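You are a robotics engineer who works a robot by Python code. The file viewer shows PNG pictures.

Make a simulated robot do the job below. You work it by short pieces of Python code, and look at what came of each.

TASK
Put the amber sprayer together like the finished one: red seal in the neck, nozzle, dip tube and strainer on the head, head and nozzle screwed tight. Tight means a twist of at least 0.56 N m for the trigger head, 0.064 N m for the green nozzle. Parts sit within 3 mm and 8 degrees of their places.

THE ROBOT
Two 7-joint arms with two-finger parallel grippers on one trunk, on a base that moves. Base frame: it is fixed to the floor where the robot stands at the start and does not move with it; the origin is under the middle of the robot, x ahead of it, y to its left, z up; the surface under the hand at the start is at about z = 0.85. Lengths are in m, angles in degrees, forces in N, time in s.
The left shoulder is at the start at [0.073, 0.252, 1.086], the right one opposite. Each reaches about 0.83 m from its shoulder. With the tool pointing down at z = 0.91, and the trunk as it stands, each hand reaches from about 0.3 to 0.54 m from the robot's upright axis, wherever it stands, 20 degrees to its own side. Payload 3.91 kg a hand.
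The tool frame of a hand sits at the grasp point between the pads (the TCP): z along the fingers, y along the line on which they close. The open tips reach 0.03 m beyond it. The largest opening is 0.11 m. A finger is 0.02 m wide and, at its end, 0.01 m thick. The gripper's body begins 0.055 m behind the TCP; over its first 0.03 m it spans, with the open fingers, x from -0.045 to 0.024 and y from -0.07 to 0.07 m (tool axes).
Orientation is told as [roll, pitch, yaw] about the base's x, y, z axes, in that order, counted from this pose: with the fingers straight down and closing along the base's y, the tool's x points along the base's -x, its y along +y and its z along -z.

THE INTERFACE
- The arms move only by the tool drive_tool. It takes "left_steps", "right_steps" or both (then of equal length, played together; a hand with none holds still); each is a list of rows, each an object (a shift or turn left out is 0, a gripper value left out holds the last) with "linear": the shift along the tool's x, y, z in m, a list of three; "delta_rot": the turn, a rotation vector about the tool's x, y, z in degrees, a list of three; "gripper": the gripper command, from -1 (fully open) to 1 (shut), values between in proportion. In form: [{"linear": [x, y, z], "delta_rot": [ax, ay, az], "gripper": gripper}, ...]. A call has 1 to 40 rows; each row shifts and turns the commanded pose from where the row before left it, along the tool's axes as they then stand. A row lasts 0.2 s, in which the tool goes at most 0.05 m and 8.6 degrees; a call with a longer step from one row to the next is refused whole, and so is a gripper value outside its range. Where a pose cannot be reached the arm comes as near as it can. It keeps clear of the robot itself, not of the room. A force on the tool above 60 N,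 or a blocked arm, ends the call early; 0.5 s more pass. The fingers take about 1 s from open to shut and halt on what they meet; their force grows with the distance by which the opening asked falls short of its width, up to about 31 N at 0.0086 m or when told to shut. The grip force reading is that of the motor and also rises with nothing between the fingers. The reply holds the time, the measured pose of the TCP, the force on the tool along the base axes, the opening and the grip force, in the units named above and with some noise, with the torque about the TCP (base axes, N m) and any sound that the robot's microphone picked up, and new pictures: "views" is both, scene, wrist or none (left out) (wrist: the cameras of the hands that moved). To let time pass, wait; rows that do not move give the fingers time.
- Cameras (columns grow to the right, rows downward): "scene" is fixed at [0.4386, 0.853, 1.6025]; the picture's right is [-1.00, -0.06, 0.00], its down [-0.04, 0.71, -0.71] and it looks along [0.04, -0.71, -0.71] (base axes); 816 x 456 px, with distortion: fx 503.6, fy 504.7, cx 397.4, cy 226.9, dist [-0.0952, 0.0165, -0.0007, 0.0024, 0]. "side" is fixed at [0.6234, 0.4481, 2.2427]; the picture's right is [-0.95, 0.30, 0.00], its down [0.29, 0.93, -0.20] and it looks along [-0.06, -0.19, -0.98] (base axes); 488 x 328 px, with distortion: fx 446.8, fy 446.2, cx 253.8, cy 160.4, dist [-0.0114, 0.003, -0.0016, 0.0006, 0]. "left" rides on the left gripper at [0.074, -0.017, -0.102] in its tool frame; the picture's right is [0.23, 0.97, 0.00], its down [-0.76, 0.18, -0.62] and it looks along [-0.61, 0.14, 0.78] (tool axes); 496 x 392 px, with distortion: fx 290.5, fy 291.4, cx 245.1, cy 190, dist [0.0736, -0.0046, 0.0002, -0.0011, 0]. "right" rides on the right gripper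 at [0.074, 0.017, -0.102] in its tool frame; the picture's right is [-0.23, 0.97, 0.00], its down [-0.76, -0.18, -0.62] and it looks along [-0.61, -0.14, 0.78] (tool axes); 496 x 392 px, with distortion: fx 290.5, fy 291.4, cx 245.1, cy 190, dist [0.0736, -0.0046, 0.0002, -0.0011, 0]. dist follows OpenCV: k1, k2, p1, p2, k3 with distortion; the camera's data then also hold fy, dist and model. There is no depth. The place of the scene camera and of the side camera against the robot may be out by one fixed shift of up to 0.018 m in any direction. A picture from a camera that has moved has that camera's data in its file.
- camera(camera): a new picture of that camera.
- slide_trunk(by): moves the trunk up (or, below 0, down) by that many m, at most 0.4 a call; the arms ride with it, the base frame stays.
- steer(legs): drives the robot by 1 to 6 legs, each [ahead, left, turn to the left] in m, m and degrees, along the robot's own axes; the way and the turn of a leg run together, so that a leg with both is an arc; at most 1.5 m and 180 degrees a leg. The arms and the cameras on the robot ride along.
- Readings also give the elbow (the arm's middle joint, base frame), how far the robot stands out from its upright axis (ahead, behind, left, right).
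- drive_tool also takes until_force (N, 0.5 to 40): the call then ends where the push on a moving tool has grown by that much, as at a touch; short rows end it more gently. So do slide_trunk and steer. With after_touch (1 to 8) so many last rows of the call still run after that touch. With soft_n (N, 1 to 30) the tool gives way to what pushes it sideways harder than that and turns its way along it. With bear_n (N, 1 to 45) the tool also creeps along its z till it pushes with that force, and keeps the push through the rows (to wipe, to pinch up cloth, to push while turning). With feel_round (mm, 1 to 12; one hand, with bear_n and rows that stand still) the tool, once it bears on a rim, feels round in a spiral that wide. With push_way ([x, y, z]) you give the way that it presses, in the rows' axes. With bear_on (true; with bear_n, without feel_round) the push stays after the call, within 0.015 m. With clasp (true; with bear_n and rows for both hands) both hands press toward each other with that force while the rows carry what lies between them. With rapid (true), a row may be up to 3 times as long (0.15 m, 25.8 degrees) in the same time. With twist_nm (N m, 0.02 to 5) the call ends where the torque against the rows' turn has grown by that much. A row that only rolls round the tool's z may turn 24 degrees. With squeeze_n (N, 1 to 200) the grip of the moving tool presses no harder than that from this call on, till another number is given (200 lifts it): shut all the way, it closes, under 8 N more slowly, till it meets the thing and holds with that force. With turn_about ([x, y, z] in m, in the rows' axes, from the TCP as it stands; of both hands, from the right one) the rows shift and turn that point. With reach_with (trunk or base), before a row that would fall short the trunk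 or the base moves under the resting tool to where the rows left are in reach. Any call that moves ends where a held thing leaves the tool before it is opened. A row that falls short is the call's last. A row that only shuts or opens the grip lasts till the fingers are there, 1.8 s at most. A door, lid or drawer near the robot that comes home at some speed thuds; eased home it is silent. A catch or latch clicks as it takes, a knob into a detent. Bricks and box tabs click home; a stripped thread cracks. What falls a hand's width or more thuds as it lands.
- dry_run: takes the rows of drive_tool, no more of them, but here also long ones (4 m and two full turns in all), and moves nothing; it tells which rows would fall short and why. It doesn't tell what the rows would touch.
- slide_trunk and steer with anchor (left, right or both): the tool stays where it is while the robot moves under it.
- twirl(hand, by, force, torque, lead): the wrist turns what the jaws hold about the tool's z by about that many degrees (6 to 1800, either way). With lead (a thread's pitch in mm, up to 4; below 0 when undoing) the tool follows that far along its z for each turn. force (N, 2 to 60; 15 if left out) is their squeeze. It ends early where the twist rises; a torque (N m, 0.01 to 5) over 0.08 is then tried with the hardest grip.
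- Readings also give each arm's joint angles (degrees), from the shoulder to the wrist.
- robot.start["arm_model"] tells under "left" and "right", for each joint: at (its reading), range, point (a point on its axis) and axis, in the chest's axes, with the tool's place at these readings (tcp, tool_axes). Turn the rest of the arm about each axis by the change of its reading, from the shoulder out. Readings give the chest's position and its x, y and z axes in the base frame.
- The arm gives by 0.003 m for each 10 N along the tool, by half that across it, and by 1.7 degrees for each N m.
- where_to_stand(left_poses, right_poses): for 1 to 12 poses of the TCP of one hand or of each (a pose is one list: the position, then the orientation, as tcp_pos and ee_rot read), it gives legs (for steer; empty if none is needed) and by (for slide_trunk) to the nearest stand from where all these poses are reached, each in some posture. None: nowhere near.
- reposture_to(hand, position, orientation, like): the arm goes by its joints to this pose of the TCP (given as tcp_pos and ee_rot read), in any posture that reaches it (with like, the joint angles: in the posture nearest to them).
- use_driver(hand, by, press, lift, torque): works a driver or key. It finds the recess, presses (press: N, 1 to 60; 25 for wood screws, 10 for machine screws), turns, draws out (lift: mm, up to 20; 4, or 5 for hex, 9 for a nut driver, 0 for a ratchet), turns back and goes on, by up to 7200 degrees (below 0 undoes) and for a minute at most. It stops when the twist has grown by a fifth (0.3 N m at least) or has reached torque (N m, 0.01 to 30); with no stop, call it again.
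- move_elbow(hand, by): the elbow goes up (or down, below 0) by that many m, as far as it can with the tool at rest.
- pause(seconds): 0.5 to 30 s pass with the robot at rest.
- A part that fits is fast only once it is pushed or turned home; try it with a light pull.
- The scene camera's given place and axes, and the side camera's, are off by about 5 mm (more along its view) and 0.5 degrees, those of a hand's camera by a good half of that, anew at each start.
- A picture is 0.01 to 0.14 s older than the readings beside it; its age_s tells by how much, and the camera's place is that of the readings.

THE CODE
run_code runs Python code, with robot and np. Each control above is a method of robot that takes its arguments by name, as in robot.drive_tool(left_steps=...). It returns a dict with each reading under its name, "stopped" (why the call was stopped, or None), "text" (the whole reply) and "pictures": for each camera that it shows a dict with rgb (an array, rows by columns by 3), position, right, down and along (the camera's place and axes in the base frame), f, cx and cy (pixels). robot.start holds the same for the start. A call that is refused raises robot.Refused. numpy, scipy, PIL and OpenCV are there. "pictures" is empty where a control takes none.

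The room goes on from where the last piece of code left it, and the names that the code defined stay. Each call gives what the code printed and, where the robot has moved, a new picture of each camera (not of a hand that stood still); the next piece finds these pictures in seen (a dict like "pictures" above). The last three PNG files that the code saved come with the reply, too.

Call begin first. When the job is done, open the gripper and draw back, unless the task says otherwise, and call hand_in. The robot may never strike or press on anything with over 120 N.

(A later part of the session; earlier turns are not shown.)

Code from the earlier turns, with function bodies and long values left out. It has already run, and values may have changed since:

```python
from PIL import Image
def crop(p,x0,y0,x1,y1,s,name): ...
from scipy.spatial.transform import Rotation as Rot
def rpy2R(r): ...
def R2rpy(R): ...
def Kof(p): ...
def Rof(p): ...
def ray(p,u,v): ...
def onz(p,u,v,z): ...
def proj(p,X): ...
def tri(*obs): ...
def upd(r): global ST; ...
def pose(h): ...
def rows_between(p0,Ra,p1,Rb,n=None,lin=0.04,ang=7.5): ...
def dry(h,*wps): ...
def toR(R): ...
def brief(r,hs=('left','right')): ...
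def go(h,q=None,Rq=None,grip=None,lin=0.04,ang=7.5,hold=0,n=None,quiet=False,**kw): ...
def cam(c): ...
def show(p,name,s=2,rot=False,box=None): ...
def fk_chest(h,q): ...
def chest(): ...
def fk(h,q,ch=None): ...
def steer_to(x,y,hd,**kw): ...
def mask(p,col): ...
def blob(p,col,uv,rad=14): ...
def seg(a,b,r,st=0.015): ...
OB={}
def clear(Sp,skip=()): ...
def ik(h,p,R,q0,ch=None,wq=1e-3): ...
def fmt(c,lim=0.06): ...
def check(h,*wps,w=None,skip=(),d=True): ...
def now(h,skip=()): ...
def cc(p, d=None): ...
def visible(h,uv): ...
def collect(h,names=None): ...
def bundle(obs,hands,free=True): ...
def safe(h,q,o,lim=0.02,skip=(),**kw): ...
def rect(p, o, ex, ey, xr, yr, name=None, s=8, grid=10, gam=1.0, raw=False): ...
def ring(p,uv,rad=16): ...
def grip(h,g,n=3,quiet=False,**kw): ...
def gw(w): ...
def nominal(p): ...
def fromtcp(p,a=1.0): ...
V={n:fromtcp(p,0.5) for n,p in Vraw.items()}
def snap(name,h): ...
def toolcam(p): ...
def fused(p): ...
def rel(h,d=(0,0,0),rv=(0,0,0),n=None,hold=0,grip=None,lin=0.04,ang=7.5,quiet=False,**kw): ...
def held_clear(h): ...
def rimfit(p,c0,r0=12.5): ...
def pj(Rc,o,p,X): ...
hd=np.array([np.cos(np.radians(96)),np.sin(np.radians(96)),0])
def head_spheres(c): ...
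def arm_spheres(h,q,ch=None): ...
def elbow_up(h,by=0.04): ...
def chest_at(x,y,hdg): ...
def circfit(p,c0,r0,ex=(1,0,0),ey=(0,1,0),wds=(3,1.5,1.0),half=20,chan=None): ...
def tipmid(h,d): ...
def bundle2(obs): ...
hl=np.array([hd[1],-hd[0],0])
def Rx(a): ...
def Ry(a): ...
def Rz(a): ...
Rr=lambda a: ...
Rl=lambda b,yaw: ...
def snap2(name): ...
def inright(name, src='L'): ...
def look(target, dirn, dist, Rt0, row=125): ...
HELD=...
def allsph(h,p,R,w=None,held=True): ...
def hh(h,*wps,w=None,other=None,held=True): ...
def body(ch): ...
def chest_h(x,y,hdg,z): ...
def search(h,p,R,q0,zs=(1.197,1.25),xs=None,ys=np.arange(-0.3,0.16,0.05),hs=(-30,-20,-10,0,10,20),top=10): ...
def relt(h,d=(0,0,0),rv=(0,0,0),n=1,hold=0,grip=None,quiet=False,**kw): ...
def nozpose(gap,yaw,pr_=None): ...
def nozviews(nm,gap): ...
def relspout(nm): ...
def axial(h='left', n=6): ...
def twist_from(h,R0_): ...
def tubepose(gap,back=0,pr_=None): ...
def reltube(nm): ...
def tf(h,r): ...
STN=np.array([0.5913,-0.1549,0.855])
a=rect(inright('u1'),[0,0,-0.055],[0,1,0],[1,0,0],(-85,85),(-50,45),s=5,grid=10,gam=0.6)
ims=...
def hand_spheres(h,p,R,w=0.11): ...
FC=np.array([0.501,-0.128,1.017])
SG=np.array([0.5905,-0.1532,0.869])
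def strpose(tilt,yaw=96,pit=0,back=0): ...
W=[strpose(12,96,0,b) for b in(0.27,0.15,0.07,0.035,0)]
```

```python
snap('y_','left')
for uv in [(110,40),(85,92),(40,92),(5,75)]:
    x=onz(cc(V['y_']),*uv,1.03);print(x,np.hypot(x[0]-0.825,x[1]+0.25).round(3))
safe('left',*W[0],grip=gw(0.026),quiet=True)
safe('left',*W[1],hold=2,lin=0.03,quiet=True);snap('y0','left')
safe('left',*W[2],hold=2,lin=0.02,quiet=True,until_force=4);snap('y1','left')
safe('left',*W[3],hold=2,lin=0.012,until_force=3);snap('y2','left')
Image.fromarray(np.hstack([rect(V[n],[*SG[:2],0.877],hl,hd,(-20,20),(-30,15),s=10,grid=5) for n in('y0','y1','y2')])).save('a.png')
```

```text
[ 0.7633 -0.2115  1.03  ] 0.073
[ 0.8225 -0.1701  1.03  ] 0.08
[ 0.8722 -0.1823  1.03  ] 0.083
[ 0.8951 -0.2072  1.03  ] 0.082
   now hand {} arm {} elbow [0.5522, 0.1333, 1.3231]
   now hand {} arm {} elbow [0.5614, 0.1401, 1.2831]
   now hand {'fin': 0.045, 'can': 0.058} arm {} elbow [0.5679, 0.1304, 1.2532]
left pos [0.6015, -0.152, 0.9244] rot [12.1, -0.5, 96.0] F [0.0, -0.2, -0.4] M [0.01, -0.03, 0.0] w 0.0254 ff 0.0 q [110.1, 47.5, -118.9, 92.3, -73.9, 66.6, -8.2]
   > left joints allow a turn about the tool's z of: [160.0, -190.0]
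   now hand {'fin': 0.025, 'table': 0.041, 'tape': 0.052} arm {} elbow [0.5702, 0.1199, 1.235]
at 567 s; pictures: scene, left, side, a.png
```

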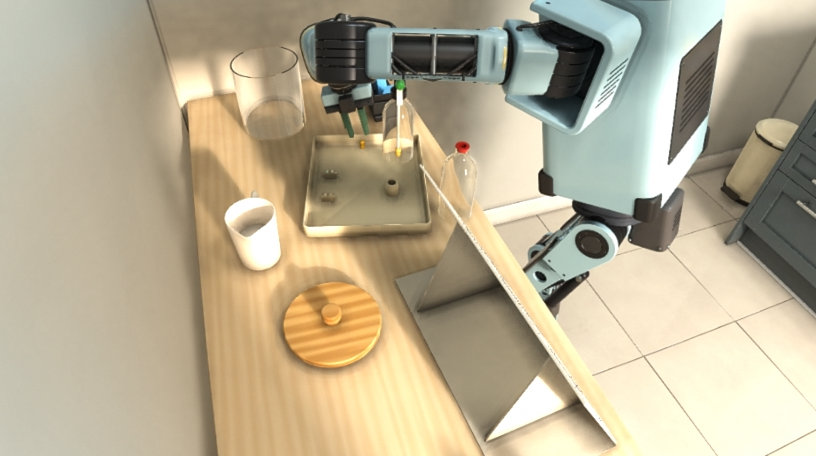

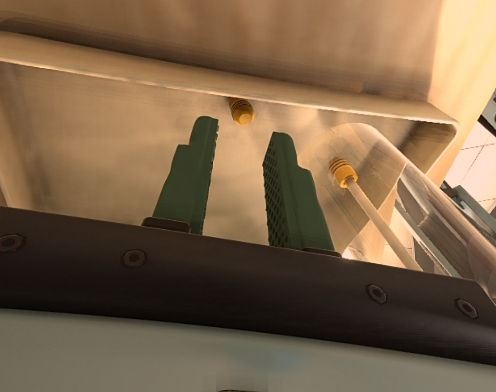

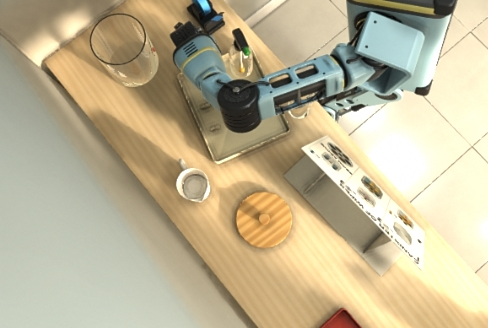

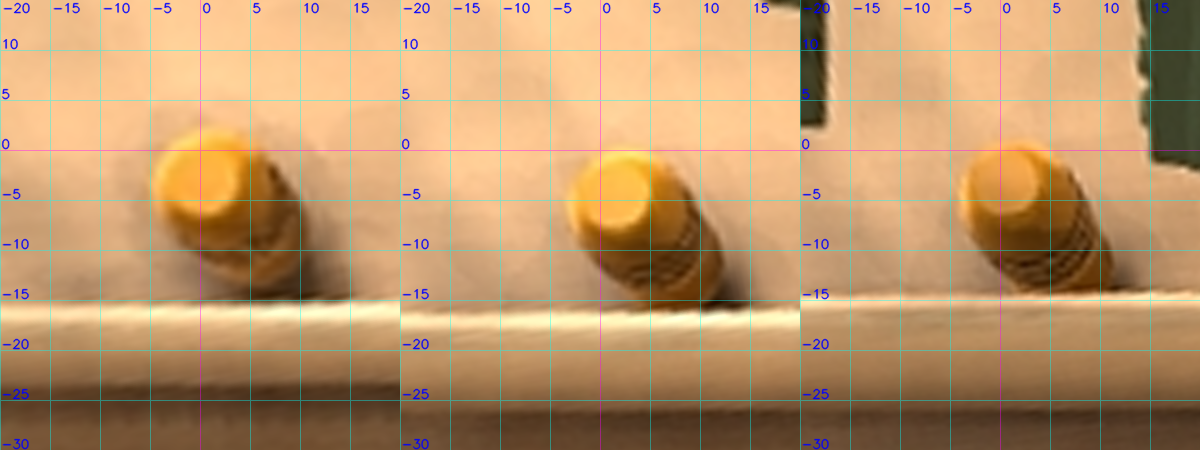

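```python
ob=[]
for n,(a,b) in dict(s4=(23.5,-10.5),s3=(19,-8),l8=(17.5,5.5),s0=(6.5,-5.5)).items():
    q=cc(V[n]);ob.append((q,*proj(q,STN+np.array([b,-a,0])/1000)))
for n,(a,b) in dict(y0=(0,-2.8),y1=(1,-4.2),y2=(0.2,-3)).items():
    q=cc(V[n]);ob.append((q,*proj(q,np.array([*SG[:2],0.877])+(a*hl+b*hd)/1000)))
STOP,e=tri(*ob);print(STOP,e)
pf,Rf=fused(V['y2']);ctr=onz(ob[-1][0],*ob[-1][1:],STOP[2]);print(ctr)
ctr=(ctr+STOP)/2
G=np.array([*ctr[:2],0.8675])+hd*0.002
tgt=G-Rf[:,2]*0.021;d=Rf.T@(tgt-pf);print(d,fmt(clear(hand_spheres('left',tgt,Rf,0.024))))
relt('left',[d[0],d[1],0.008],n=2,quiet=True,grip=gw(0.027))
r=relt('left',[0,0,d[2]-0.008],n=10,until_force=2);now('left')
snap('y3','left');pf,Rf=fused(V['y3']);print(pf-tgt,Rf.T@(STOP-pf))
show(V['y3'],'a.png',7,box=(180,90,310,200))
```

```text
[ 0.59   -0.1549  0.8725] [0.0007 0.001  0.0004 0.0014 0.0005 0.0008 0.0009]
[ 0.5893 -0.1541  0.8725]
[0.0008 0.0006 0.0373] {'table': 0.005, 'fin': 0.013, 'tape': 0.046}
left pos [0.5931, -0.1544, 0.8885] rot [12.0, -0.5, 96.0] F [-1.1, 0.5, -0.5] M [0.03, -0.01, 0.01] w 0.0266 ff 0.1 q [106.0, 46.0, -119.4, 91.1, -76.0, 62.8, -7.5]
STOPPED stopped in row 10 (left hand): the force on the tool changed by as much as was asked; the commanded pose now lies on the row's line, as far along as the tool got
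   > left joints allow a turn about the tool's z of: [160.0, -180.0]
   > stopped in row 10 (left hand): the force on the tool changed by as much as was asked; the commanded pose now lies on the row's line, as far along as the tool got
   now hand {'table': 0.005, 'fin': 0.013, 'tape': 0.044} arm {'fin': 0.046} elbow [0.5691, 0.1128, 1.2192]
[ 0.0007 -0.0008  0.0005] [0.0015 0.0013 0.0166]
at 571 s; pictures: scene, left, side, a.png
```

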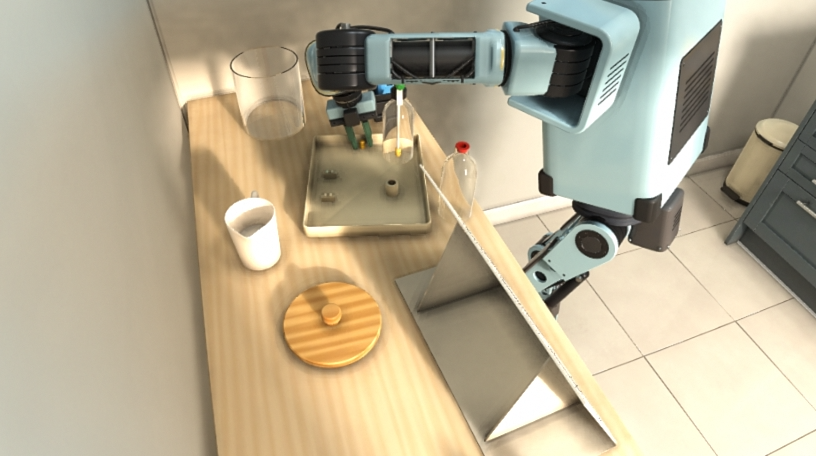

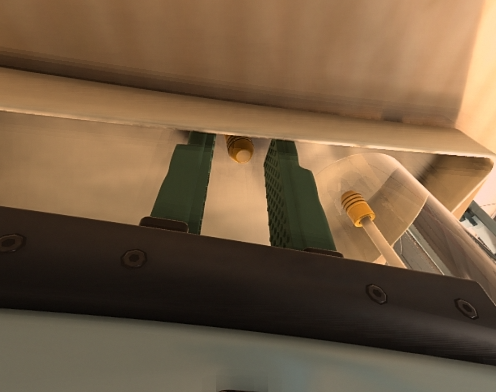

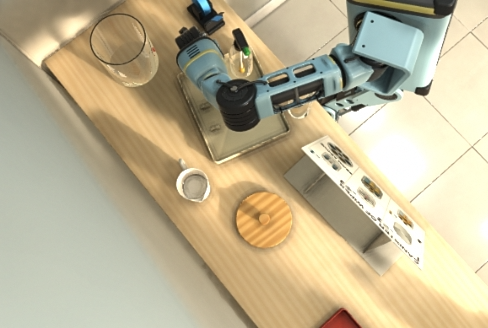

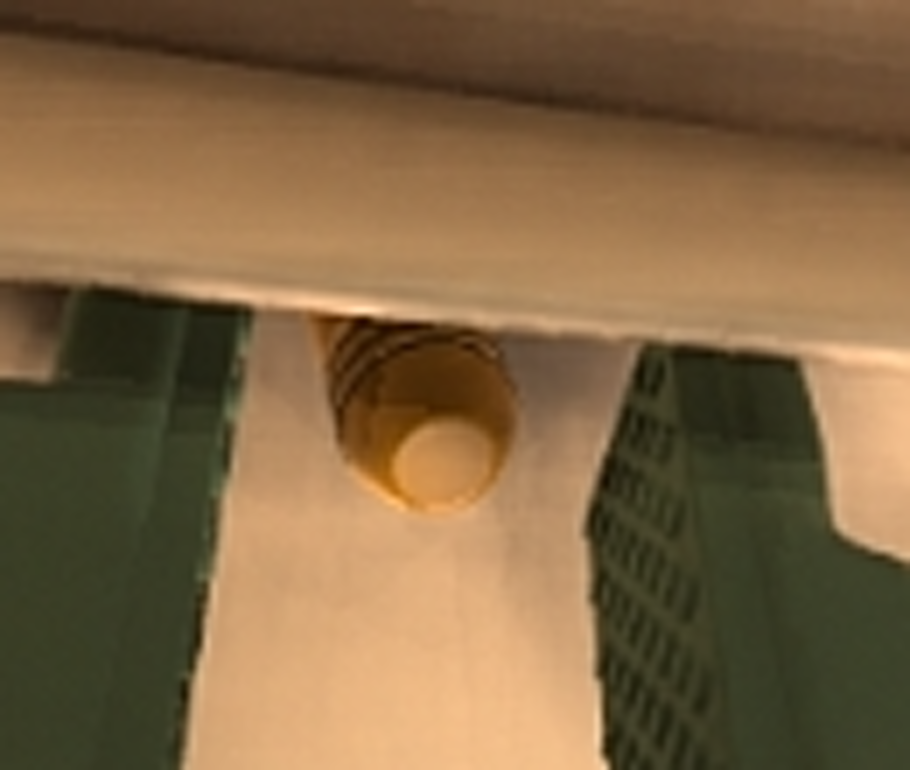

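```python
relt('left',[0,0,-0.001],quiet=True)
grip('left',gw(0.018),2,True)
snap('y4','left')
grip('left',1,3,squeeze_n=7)
snap('y5','left')
grip('left',1,2,squeeze_n=16)
relt('left',[-0.001,0,-0.04],n=5,until_force=4,hold=1);now('left')
snap('y6','left')
Image.fromarray(np.hstack([rect(toolcam(V[n]),[0,0,0.0166],[0,1,0],[-1,0,0],(-15,15),(-22,12),s=13,grid=5,gam=0.7) for n in('y4','y5','y6')])).save('a.png')
```

```text
left pos [0.5932, -0.1535, 0.8893] rot [12.1, -0.5, 96.0] F [-0.1, 0.2, 0.0] M [0.0, 0.04, 0.0] w 0.0114 ff 10.0 q [106.1, 46.2, -119.4, 91.4, -76.0, 62.9, -7.5]
   > left joints allow a turn about the tool's z of: [160.0, -180.0]
left pos [0.5932, -0.1536, 0.8893] rot [12.1, -0.5, 96.0] F [0.2, -0.4, -0.5] M [0.05, 0.0, 0.01] w 0.0113 ff 13.8 q [106.1, 46.2, -119.4, 91.4, -76.0, 62.9, -7.5]
   > left joints allow a turn about the tool's z of: [160.0, -180.0]
left pos [0.6024, -0.1514, 0.9289] rot [12.1, -0.5, 96.0] F [-0.9, -0.2, -0.3] M [-0.01, 0.01, 0.01] w 0.0113 ff 14.6 q [109.8, 48.1, -117.7, 92.6, -74.3, 67.6, -8.0]
   > left joints allow a turn about the tool's z of: [160.0, -190.0]
   now hand {'fin': 0.027, 'table': 0.047, 'tape': 0.056} arm {} elbow [0.5681, 0.1224, 1.2378]
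at 577 s; pictures: scene, left, side, a.png
```

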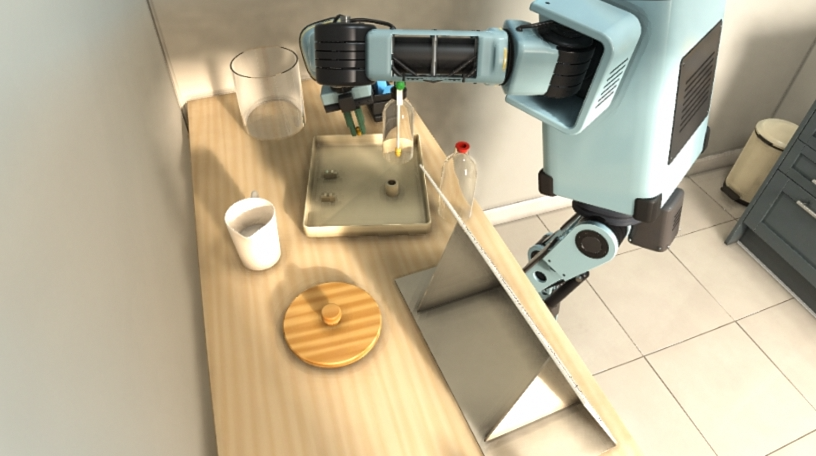

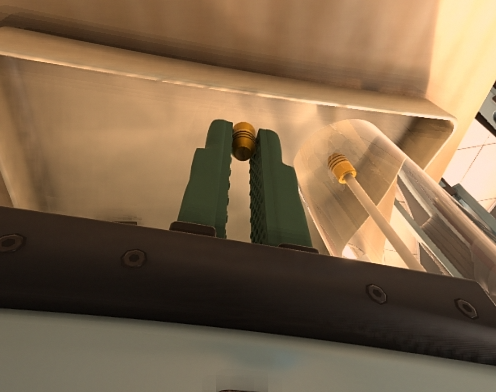

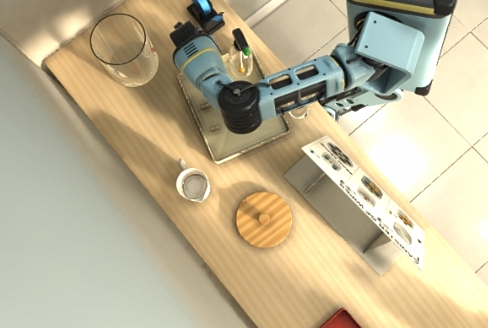

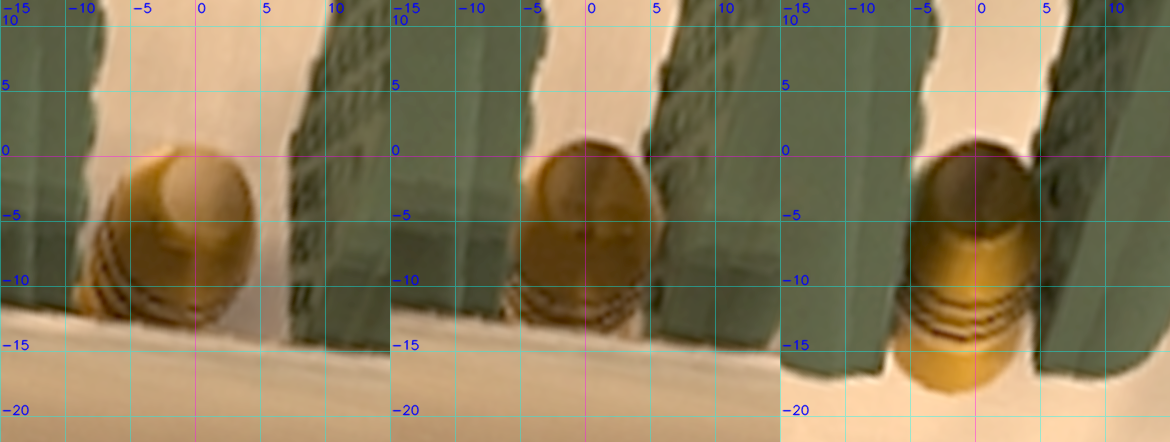

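```python
HELD['left']=np.array([[0.002,0,0.028,0.007]])
safe('left',*W[1],lin=0.03,quiet=True);safe('left',*W[0],quiet=True);safe('left',[0.63,-0.16,1.27],[0,0,70],quiet=True)
r=steer_to(-0.02,-0.03,0);now('left');now('right')
PV=np.array([0.47,-0.10,1.33]);RV=Rr(50)
def sidepose(pt,uv,dist,yaw,pr_):
    p,R=pr_;o_,d_=ray(toolcam(V['right_12']),*uv);dW=R@d_;X_=p+R@(o_+d_*dist)
    Rt0=Rl(40,yaw);a=Rt0[:,1]*np.sign(Rt0[:,1]@dW);ax=np.cross(a,dW);Rt=Rot.from_rotvec(ax/np.linalg.norm(ax)*np.arccos(a@dW)).as_matrix()@Rt0
    return X_-Rt@pt,Rt
q,Rt=sidepose([0,0,0.03],(350,100),0.19,180,(PV,RV))
W=[([0.53,0.2,1.36],Rl(25,120)),(q-Rt[:,2]*0.12,Rt),(q,Rt)]
print(hh('right',(PV,RV)),hh('left',*W,other=(PV,RV)));check('left',*W)
```

```text
now hand {} arm {} elbow [0.5619, 0.1422, 1.2802]
   now hand {} arm {} elbow [0.5555, 0.1421, 1.3219]
   now hand {} arm {} elbow [0.5338, 0.1209, 1.3747]
t: 583.1
left_tcp_pos: [0.4799, 0.2595, 1.2708]
left_ee_rot: [-0.1, -0.1, 107.7]
left_force: [-0.2, -0.5, -0.1]
left_moment: [-0.02, -0.02, 0.01]
left_grip_width: 0.0113
left_finger_force: 14.1
left_joint angles: [139.7, 42.7, -104.5, 82.3, -66.0, 103.4, -32.9]
left_elbow: [0.2337, 0.4241, 1.3759]
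right_tcp_pos: [0.4595, -0.1227, 1.3633]
right_ee_rot: [-0.3, 29.8, -91.2]
right_force: [-0.1, -0.4, 0.3]
right_moment: [-0.04, -0.01, 0.04]
right_grip_width: 0.0232
right_finger_force: 31.3
right_joint angles: [130.3, 28.6, -77.2, 76.1, -55.0, 93.7, -29.6]
right_elbow: [0.2819, -0.4176, 1.3695]
trunk travel left (down, up): [-0.484, 0.031]
robot x, y, heading: [-0.017, -0.0283, -0.2]
stands out: [0.557, 0.28, 0.531, 0.461]
chest position: [-0.0073, -0.0291, 1.2356]
chest axes: [[0.9685, -0.005, -0.249], [0.0051, 1.0, -0.0003], [0.249, -0.001, 0.9685]]
   now hand {} arm {} elbow [0.2337, 0.4241, 1.3759]
   now hand {} arm {} elbow [0.2819, -0.4176, 1.3695]
[0.192] [0.18, 0.093, 0.03]
  to [0.53 0.2  1.36] hand {} arm {} q [137.  31. -96.  52. -50. 104. -28.] err 0.0 0.0 elbow [0.27 0.37 1.39]
  to [0.5408 0.079  1.3457] hand {} arm {} q [125.  34. -91.  65. -23.  73.  16.] err 0.0 0.0 elbow [0.29 0.38 1.33]
  to [ 0.5345 -0.0292  1.294 ] hand {} arm {} q [121.  26. -93.  71. -25.  58.  18.] err 0.0 0.0 elbow [0.31 0.34 1.32]
  dry: every row is in reach
at 583 s; pictures: scene, right, left, side
```

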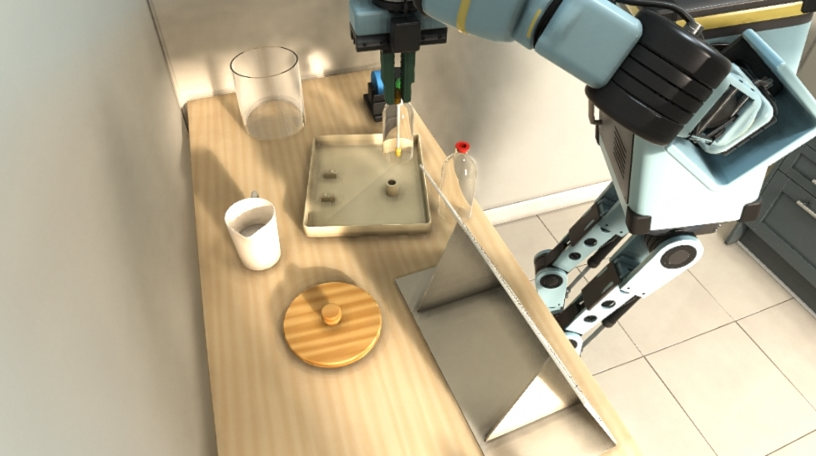

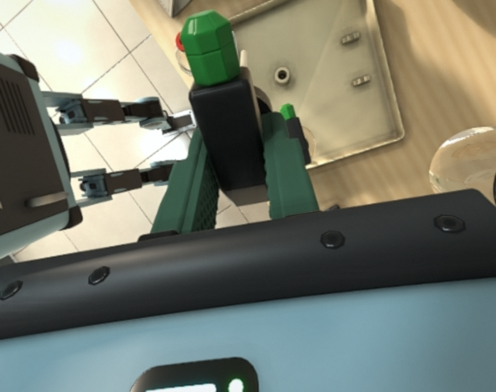

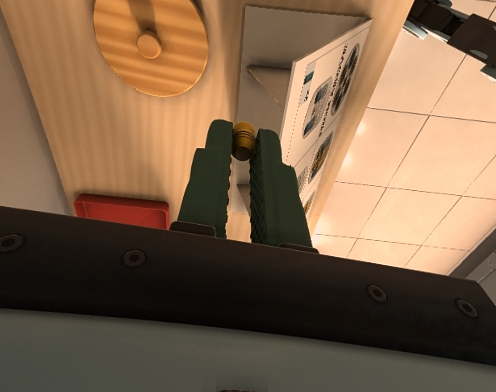

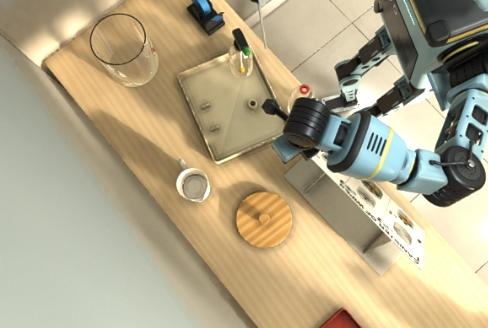

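```python
import inspect
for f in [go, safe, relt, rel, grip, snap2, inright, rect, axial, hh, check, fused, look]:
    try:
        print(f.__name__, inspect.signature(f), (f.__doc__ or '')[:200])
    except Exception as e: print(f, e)
print(pose('left')); print(pose('right'))
print(PV, W)
print(HELD)
print(OB.keys())
```

```text
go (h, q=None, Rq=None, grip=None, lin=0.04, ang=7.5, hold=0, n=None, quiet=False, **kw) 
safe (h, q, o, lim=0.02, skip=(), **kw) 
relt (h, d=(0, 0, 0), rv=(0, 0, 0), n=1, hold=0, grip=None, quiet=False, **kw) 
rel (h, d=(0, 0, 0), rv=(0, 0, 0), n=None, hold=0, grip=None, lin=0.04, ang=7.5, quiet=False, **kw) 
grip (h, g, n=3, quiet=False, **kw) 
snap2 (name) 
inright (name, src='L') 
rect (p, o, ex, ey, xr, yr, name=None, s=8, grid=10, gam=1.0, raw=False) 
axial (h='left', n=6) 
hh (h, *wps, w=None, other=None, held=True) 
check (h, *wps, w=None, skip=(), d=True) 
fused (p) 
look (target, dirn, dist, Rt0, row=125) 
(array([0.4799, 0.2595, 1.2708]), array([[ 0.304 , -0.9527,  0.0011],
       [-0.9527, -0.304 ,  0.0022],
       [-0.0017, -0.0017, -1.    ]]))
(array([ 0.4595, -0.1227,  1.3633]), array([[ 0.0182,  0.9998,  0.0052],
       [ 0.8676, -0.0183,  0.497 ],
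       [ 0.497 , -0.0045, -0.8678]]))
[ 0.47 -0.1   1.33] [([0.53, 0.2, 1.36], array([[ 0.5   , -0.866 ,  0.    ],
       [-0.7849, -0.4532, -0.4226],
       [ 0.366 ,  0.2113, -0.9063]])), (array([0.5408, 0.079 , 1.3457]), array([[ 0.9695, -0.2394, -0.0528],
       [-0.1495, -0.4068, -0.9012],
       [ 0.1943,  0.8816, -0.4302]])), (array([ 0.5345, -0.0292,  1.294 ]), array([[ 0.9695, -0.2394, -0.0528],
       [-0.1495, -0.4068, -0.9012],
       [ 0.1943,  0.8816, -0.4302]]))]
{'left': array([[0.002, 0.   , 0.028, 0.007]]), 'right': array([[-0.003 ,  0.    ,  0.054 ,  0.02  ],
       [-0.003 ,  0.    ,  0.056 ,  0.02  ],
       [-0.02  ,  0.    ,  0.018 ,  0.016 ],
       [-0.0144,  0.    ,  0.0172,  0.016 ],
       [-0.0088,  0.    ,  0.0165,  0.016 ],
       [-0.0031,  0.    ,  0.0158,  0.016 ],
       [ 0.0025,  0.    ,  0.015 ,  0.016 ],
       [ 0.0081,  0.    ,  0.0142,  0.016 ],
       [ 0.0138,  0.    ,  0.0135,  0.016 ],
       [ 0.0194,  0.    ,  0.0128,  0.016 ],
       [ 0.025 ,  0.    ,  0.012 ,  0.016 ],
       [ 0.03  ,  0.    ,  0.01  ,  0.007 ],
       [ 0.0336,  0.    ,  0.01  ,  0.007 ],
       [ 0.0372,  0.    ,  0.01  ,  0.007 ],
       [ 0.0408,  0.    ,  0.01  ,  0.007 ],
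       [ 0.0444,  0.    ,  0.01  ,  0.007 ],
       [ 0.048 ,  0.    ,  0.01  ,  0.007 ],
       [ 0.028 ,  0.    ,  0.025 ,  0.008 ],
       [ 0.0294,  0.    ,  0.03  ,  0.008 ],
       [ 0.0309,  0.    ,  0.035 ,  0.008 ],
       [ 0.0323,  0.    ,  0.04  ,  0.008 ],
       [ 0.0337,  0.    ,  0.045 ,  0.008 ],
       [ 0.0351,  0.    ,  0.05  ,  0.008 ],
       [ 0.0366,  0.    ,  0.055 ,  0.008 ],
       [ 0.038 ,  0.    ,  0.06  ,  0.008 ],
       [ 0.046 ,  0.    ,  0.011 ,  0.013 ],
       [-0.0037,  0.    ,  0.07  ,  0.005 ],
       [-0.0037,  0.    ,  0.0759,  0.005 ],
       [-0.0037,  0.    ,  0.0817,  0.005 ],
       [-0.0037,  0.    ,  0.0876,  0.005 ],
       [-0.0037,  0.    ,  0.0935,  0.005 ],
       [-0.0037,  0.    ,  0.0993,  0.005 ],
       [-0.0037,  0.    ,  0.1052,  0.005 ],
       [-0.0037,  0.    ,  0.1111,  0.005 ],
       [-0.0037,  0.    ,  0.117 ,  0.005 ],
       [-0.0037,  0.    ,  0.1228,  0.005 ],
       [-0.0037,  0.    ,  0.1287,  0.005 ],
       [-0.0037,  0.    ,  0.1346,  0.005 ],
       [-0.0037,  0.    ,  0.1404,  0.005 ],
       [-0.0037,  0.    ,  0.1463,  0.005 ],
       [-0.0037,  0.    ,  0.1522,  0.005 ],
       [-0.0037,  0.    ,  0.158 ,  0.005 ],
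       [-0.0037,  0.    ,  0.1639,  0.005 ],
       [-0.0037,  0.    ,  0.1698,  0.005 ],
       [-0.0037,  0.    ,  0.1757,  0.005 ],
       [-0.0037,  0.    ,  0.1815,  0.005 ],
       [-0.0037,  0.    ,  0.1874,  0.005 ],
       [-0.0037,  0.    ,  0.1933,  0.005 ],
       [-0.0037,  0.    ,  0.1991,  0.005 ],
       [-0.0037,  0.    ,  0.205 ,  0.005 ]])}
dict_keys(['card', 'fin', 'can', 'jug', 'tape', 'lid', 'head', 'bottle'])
at 583 s; pictures: none, as the robot has not moved
```

```python
safe('right',PV,RV)
for w in W: safe('left',*w)
snap2('sv')
p=inright('sv','R')
rect(p,[0,0,0],[1,0,0],[0,0,-1],(-25,25),(-50,10),'a.png',s=14,grid=5,gam=0.8)
Image.fromarray(V['svR']['rgb']).resize((992,784),Image.BICUBIC).save('b.png')
print(p['position'],p['along'])
```

```text
right pos [0.4716, -0.1022, 1.3289] rot [0.0, 50.2, -89.8] F [0.7, -0.6, -0.2] M [-0.03, -0.01, -0.02] w 0.0232 ff 31.0 q [117.8, 34.8, -71.1, 85.2, -52.5, 74.8, -32.7]
   > right joints allow a turn about the tool's z of: [250.0, -150.0]
   now hand {} arm {} elbow [0.294, -0.4507, 1.3069]
left pos [0.5276, 0.2016, 1.3563] rot [13.5, 21.4, 122.5] F [-0.1, 0.0, -0.1] M [-0.01, -0.04, -0.01] w 0.0113 ff 14.4 q [136.8, 31.4, -95.2, 53.1, -50.6, 103.9, -27.5]
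   > left joints allow a turn about the tool's z of: [150.0, -210.0]
   now hand {} arm {} elbow [0.2676, 0.368, 1.39]
left pos [0.5439, 0.0793, 1.3486] rot [64.2, 11.3, 171.5] F [0.4, 1.0, 0.5] M [0.01, 0.01, -0.01] w 0.0113 ff 13.9 q [125.4, 33.6, -90.3, 63.9, -23.5, 73.0, 16.9]
   > left joints allow a turn about the tool's z of: [200.0, -180.0]
   now hand {} arm {} elbow [0.2898, 0.3816, 1.333]
left pos [0.5328, -0.0315, 1.2929] rot [63.6, 11.4, 171.3] F [0.3, 0.0, -0.3] M [-0.03, -0.06, 0.0] w 0.0113 ff 14.5 q [120.3, 25.4, -92.5, 70.8, -26.3, 57.4, 18.8]
   > left joints allow a turn about the tool's z of: [210.0, -190.0]
   now hand {} arm {} elbow [0.3115, 0.3386, 1.3228]
[0.0036 0.1894 0.0273] [-0.3542 -0.9028  0.244 ]
at 589 s; pictures: scene, right, left, side, a.png, b.png
```

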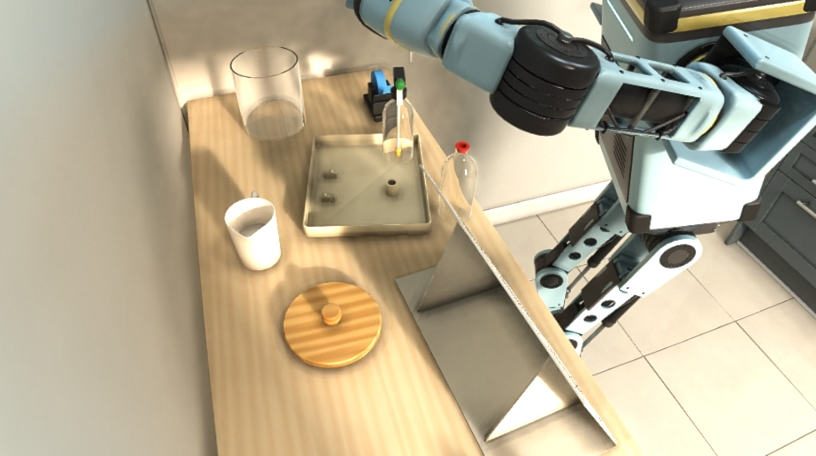

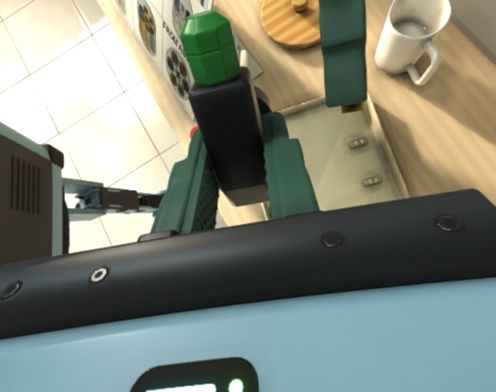

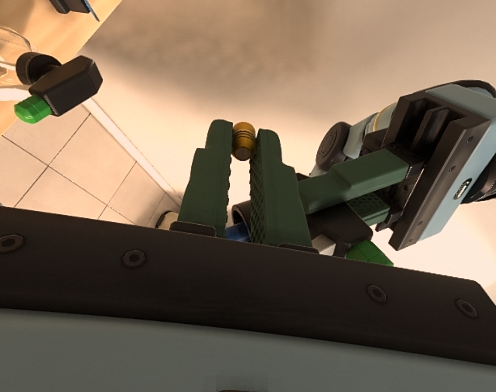

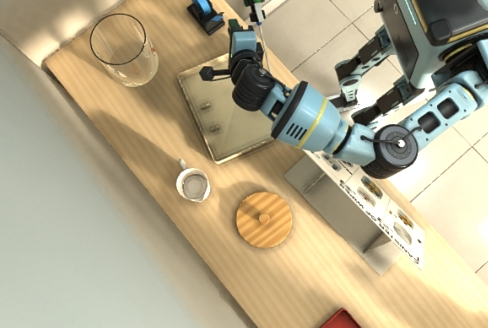

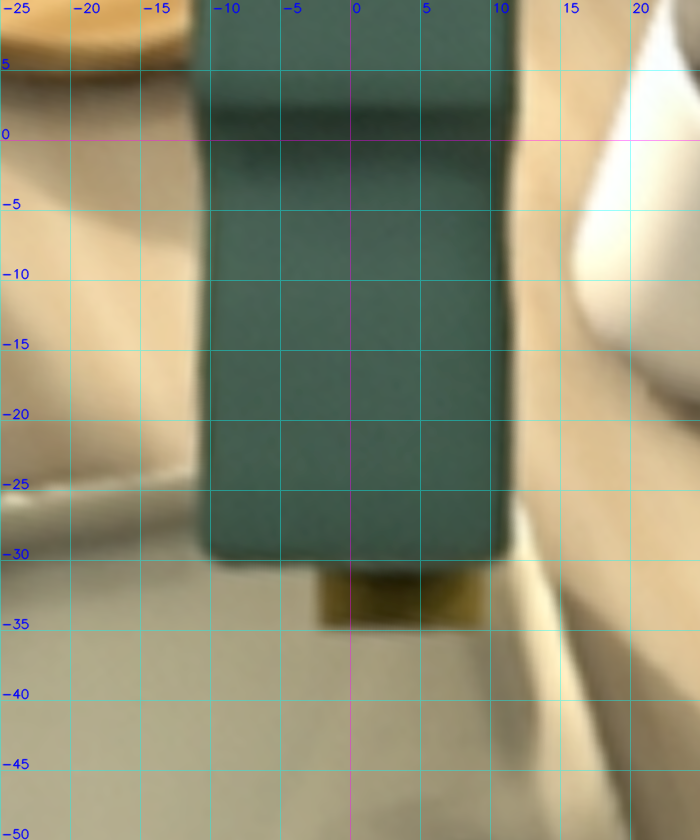

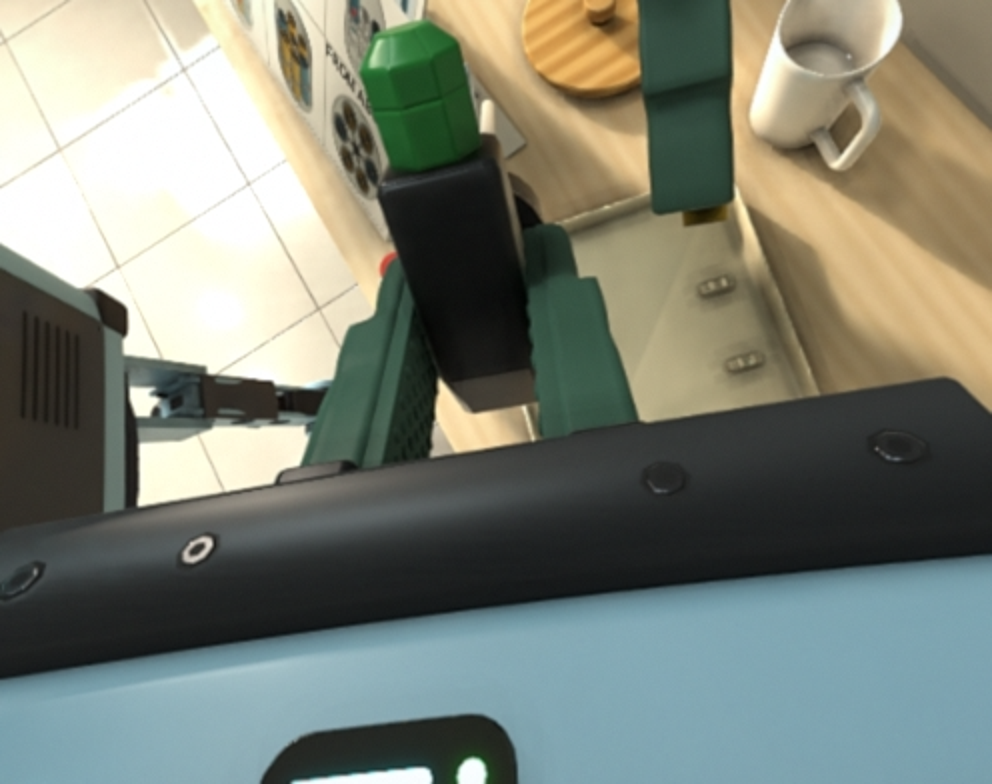

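```python
safe('left',*W[1]); safe('left',*W[0])
safe('left',[0.50,0.24,1.38],Rl(40,125))
PR=np.array([0.48,-0.13,1.25]);RR=Rr(120)
check('right',(PR,RR)); print(hh('right',(PR,RR)))
TE=PR+RR@np.array([-0.0037,0,0.207]);print('tube end',TE)
for yaw in (90,135,180,225):
    Rl_=Rl(60,yaw);P=TE-Rl_@np.array([0.003,0,0.0345+0.03])
    print(yaw,P);check('left',(P,Rl_));print(hh('left',(P,Rl_),other=(PR,RR)))
```

```text
left pos [0.5419, 0.0817, 1.3456] rot [64.0, 11.2, 170.9] F [0.1, 0.4, -0.2] M [0.03, -0.05, 0.02] w 0.0113 ff 14.4 q [124.5, 34.0, -88.1, 64.1, -25.2, 74.2, 17.6]
   > left joints allow a turn about the tool's z of: [200.0, -180.0]
   now hand {} arm {} elbow [0.2897, 0.3838, 1.3261]
left pos [0.5288, 0.2004, 1.3617] rot [13.2, 21.7, 122.6] F [0.5, -0.2, -0.2] M [0.01, 0.01, 0.02] w 0.0113 ff 14.1 q [136.2, 30.9, -93.5, 52.5, -51.9, 104.3, -27.0]
   > left joints allow a turn about the tool's z of: [150.0, -210.0]
   now hand {} arm {} elbow [0.2697, 0.368, 1.3877]
left pos [0.5007, 0.2386, 1.3791] rot [25.7, 31.6, 132.5] F [-0.2, 0.4, -0.5] M [-0.03, -0.03, -0.02] w 0.0113 ff 14.4 q [134.6, 42.3, -88.4, 59.5, -43.2, 101.2, -20.6]
   > left joints allow a turn about the tool's z of: [160.0, -210.0]
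   now hand {} arm {} elbow [0.2436, 0.4225, 1.3637]
  to [ 0.48 -0.13  1.25] hand {} arm {} q [  71.   41.  -54.   95.    5.   46. -101.] err 0.0 0.0 elbow [ 0.24 -0.48  1.1 ]
  dry: every row is in reach
[0.138]
tube end [0.48   0.0511 1.3503]
90 [0.48   0.1085 1.3799]
  to [0.48   0.1085 1.3799] hand {} arm {} q [123.  43. -76.  80. -38.  75. -43.] err 0.0 0.0 elbow [0.26 0.43 1.32]
  dry: every row is in reach
[0.027]
135 [0.4779 0.108  1.3807]
  to [0.4779 0.108  1.3807] hand {} arm {} q [129.  44. -84.  80. -32.  72.  -1.] err 0.0 0.0 elbow [0.25 0.43 1.34]
  dry: every row is in reach
[0.027]
180 [0.477  0.107  1.3825]
  to [0.477  0.107  1.3825] hand {} arm {} q [135.  44. -94.  80. -25.  70.  40.] err 0.0 0.0 elbow [0.24 0.43 1.36]
  dry: every row is in reach
[0.027]
225 [0.4779 0.1059 1.3844]
  to [0.4779 0.1059 1.3844] hand {} arm {} q [ 141.   43. -103.   80.  -19.   68.   80.] err 0.0 0.0 elbow [0.23 0.43 1.38]
  dry: every row is in reach
[0.027]
at 594 s; pictures: scene, left, side
```

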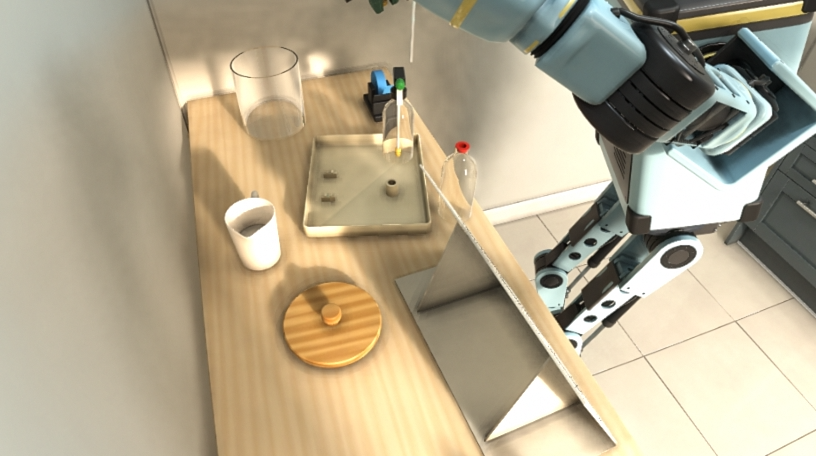

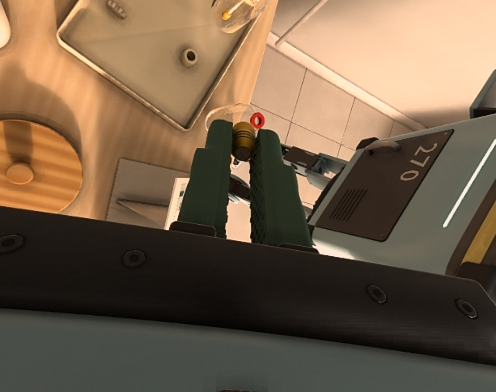

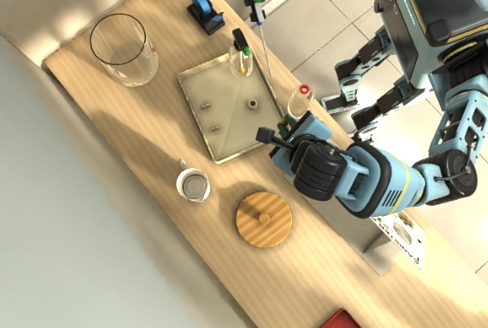

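```python
safe('right',PR,RR)
pr,Rr_=pose('right');TE=pr+Rr_@np.array([-0.0037,0,0.207])
for yaw in (135,):
    Rl_=Rl(60,yaw);P=TE-Rl_@np.array([0.003,0,0.0345+0.03])
    safe('left',P-Rl_[:,2]*0.04,Rl_);safe('left',P,Rl_)
snap2('st1')
Image.fromarray(V['st1L']['rgb'][:230,100:400]).resize((1200,920),Image.BICUBIC).save('a.png')
```

```text
right pos [0.481, -0.1317, 1.2503] rot [-179.9, 59.8, 89.9] F [0.9, -0.3, -0.3] M [0.0, -0.01, 0.01] w 0.0232 ff 31.0 q [58.8, 31.0, -33.8, 95.1, -20.8, 48.3, -81.4]
   > right joints allow a turn about the tool's z of: [310.0, -120.0]
   now hand {} arm {} elbow [0.231, -0.4392, 1.0395]
left pos [0.4789, 0.1411, 1.403] rot [50.8, 37.9, 153.3] F [0.1, -0.5, 0.2] M [-0.02, 0.03, -0.05] w 0.0113 ff 14.4 q [130.9, 45.1, -84.1, 75.6, -30.3, 78.1, -2.6]
   > left joints allow a turn about the tool's z of: [180.0, -200.0]
   now hand {} arm {} elbow [0.2422, 0.4354, 1.3461]
left pos [0.4784, 0.1072, 1.381] rot [50.8, 37.9, 153.3] F [-0.1, -0.2, 0.7] M [-0.01, 0.01, 0.0] w 0.0113 ff 13.9 q [129.0, 43.8, -84.3, 80.3, -31.8, 72.2, -1.2]
   > left joints allow a turn about the tool's z of: [190.0, -200.0]
   now hand {} arm {} elbow [0.2517, 0.4293, 1.3392]
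at 598 s; pictures: scene, right, left, side, a.png
```

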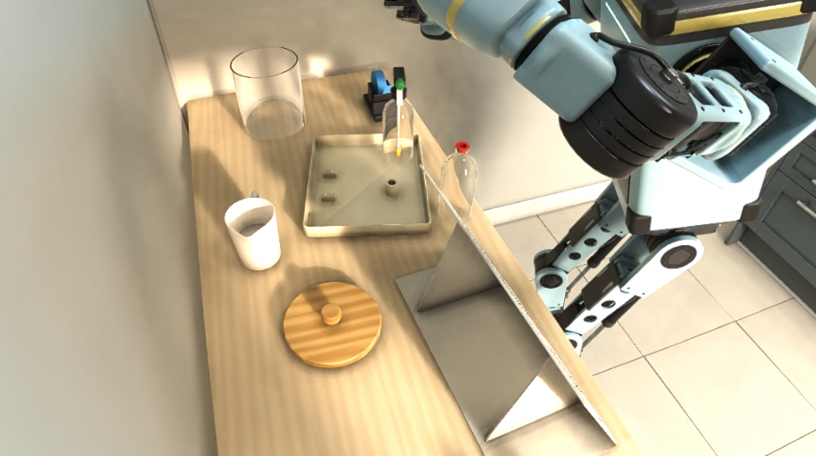

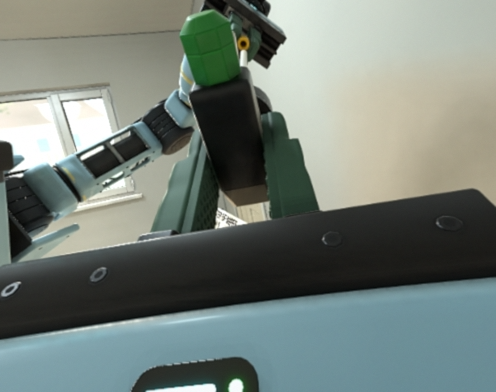

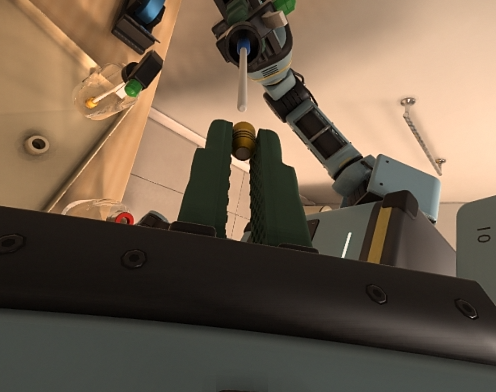

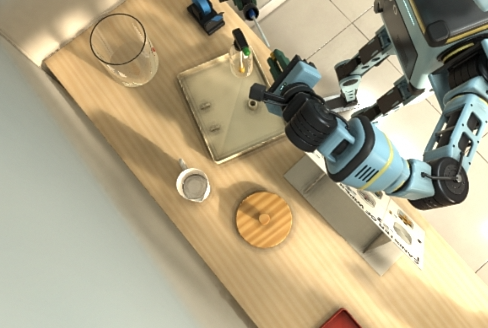

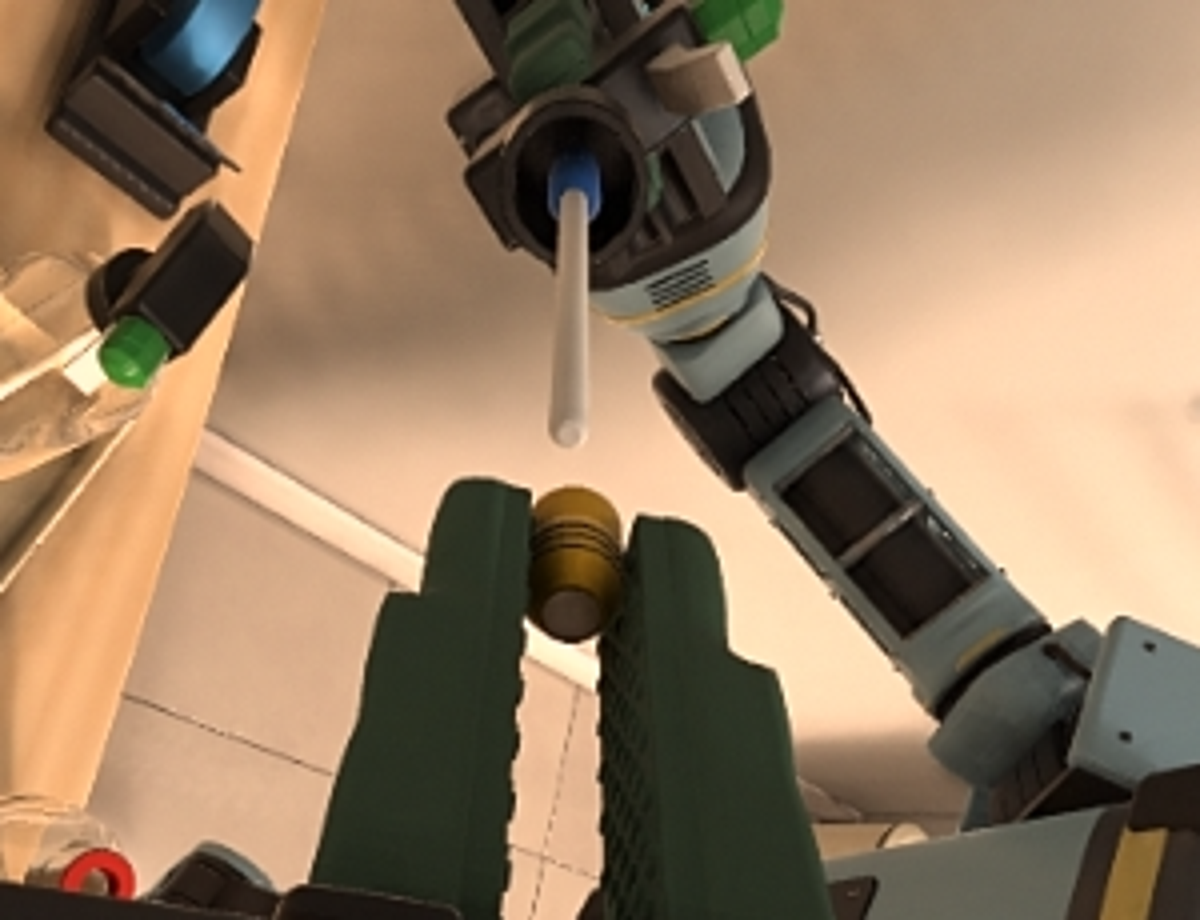

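```python
SP=np.array([0.003,0,0.0345])
for yaw in (180,225):
    Rl_=Rl(60,yaw);P=TE-Rl_@(SP+[0,0,0.03]);safe('left',P,Rl_);snap2('st%d'%yaw)
ims=[]
for n in ('st1','st180','st225'):
    t=toolcam(V[n+'L'])
    ims.append(rect(t,[0.003,0,0],[0,1,0],[0,0,1],(-15,15),(0,110),s=9,grid=5,raw=True))
Image.fromarray(np.hstack(ims)).save('a.png')
ims=[np.array(Image.fromarray(V[n+'L']['rgb'][20:180,210:280]).resize((420,960),Image.BICUBIC)) for n in ('st1','st180','st225')]
Image.fromarray(np.hstack(ims)).save('b.png')
```

```text
left pos [0.4798, 0.1045, 1.3833] rot [60.0, 0.1, -179.8] F [0.5, -0.5, -0.4] M [0.01, 0.01, 0.0] w 0.0113 ff 13.8 q [134.5, 43.4, -94.0, 80.0, -25.4, 69.6, 39.8]
   > left joints allow a turn about the tool's z of: [230.0, -160.0]
   now hand {} arm {} elbow [0.2401, 0.429, 1.361]
left pos [0.4803, 0.1028, 1.3849] rot [50.8, -38.3, -153.3] F [1.0, -0.1, -0.6] M [0.02, -0.03, 0.02] w 0.0113 ff 14.2 q [139.8, 42.4, -103.4, 79.5, -18.2, 68.1, 80.2]
   > left joints allow a turn about the tool's z of: [280.0, -110.0]
   now hand {} arm {} elbow [0.234, 0.4256, 1.3813]
at 602 s; pictures: scene, left, side, a.png, b.png
```

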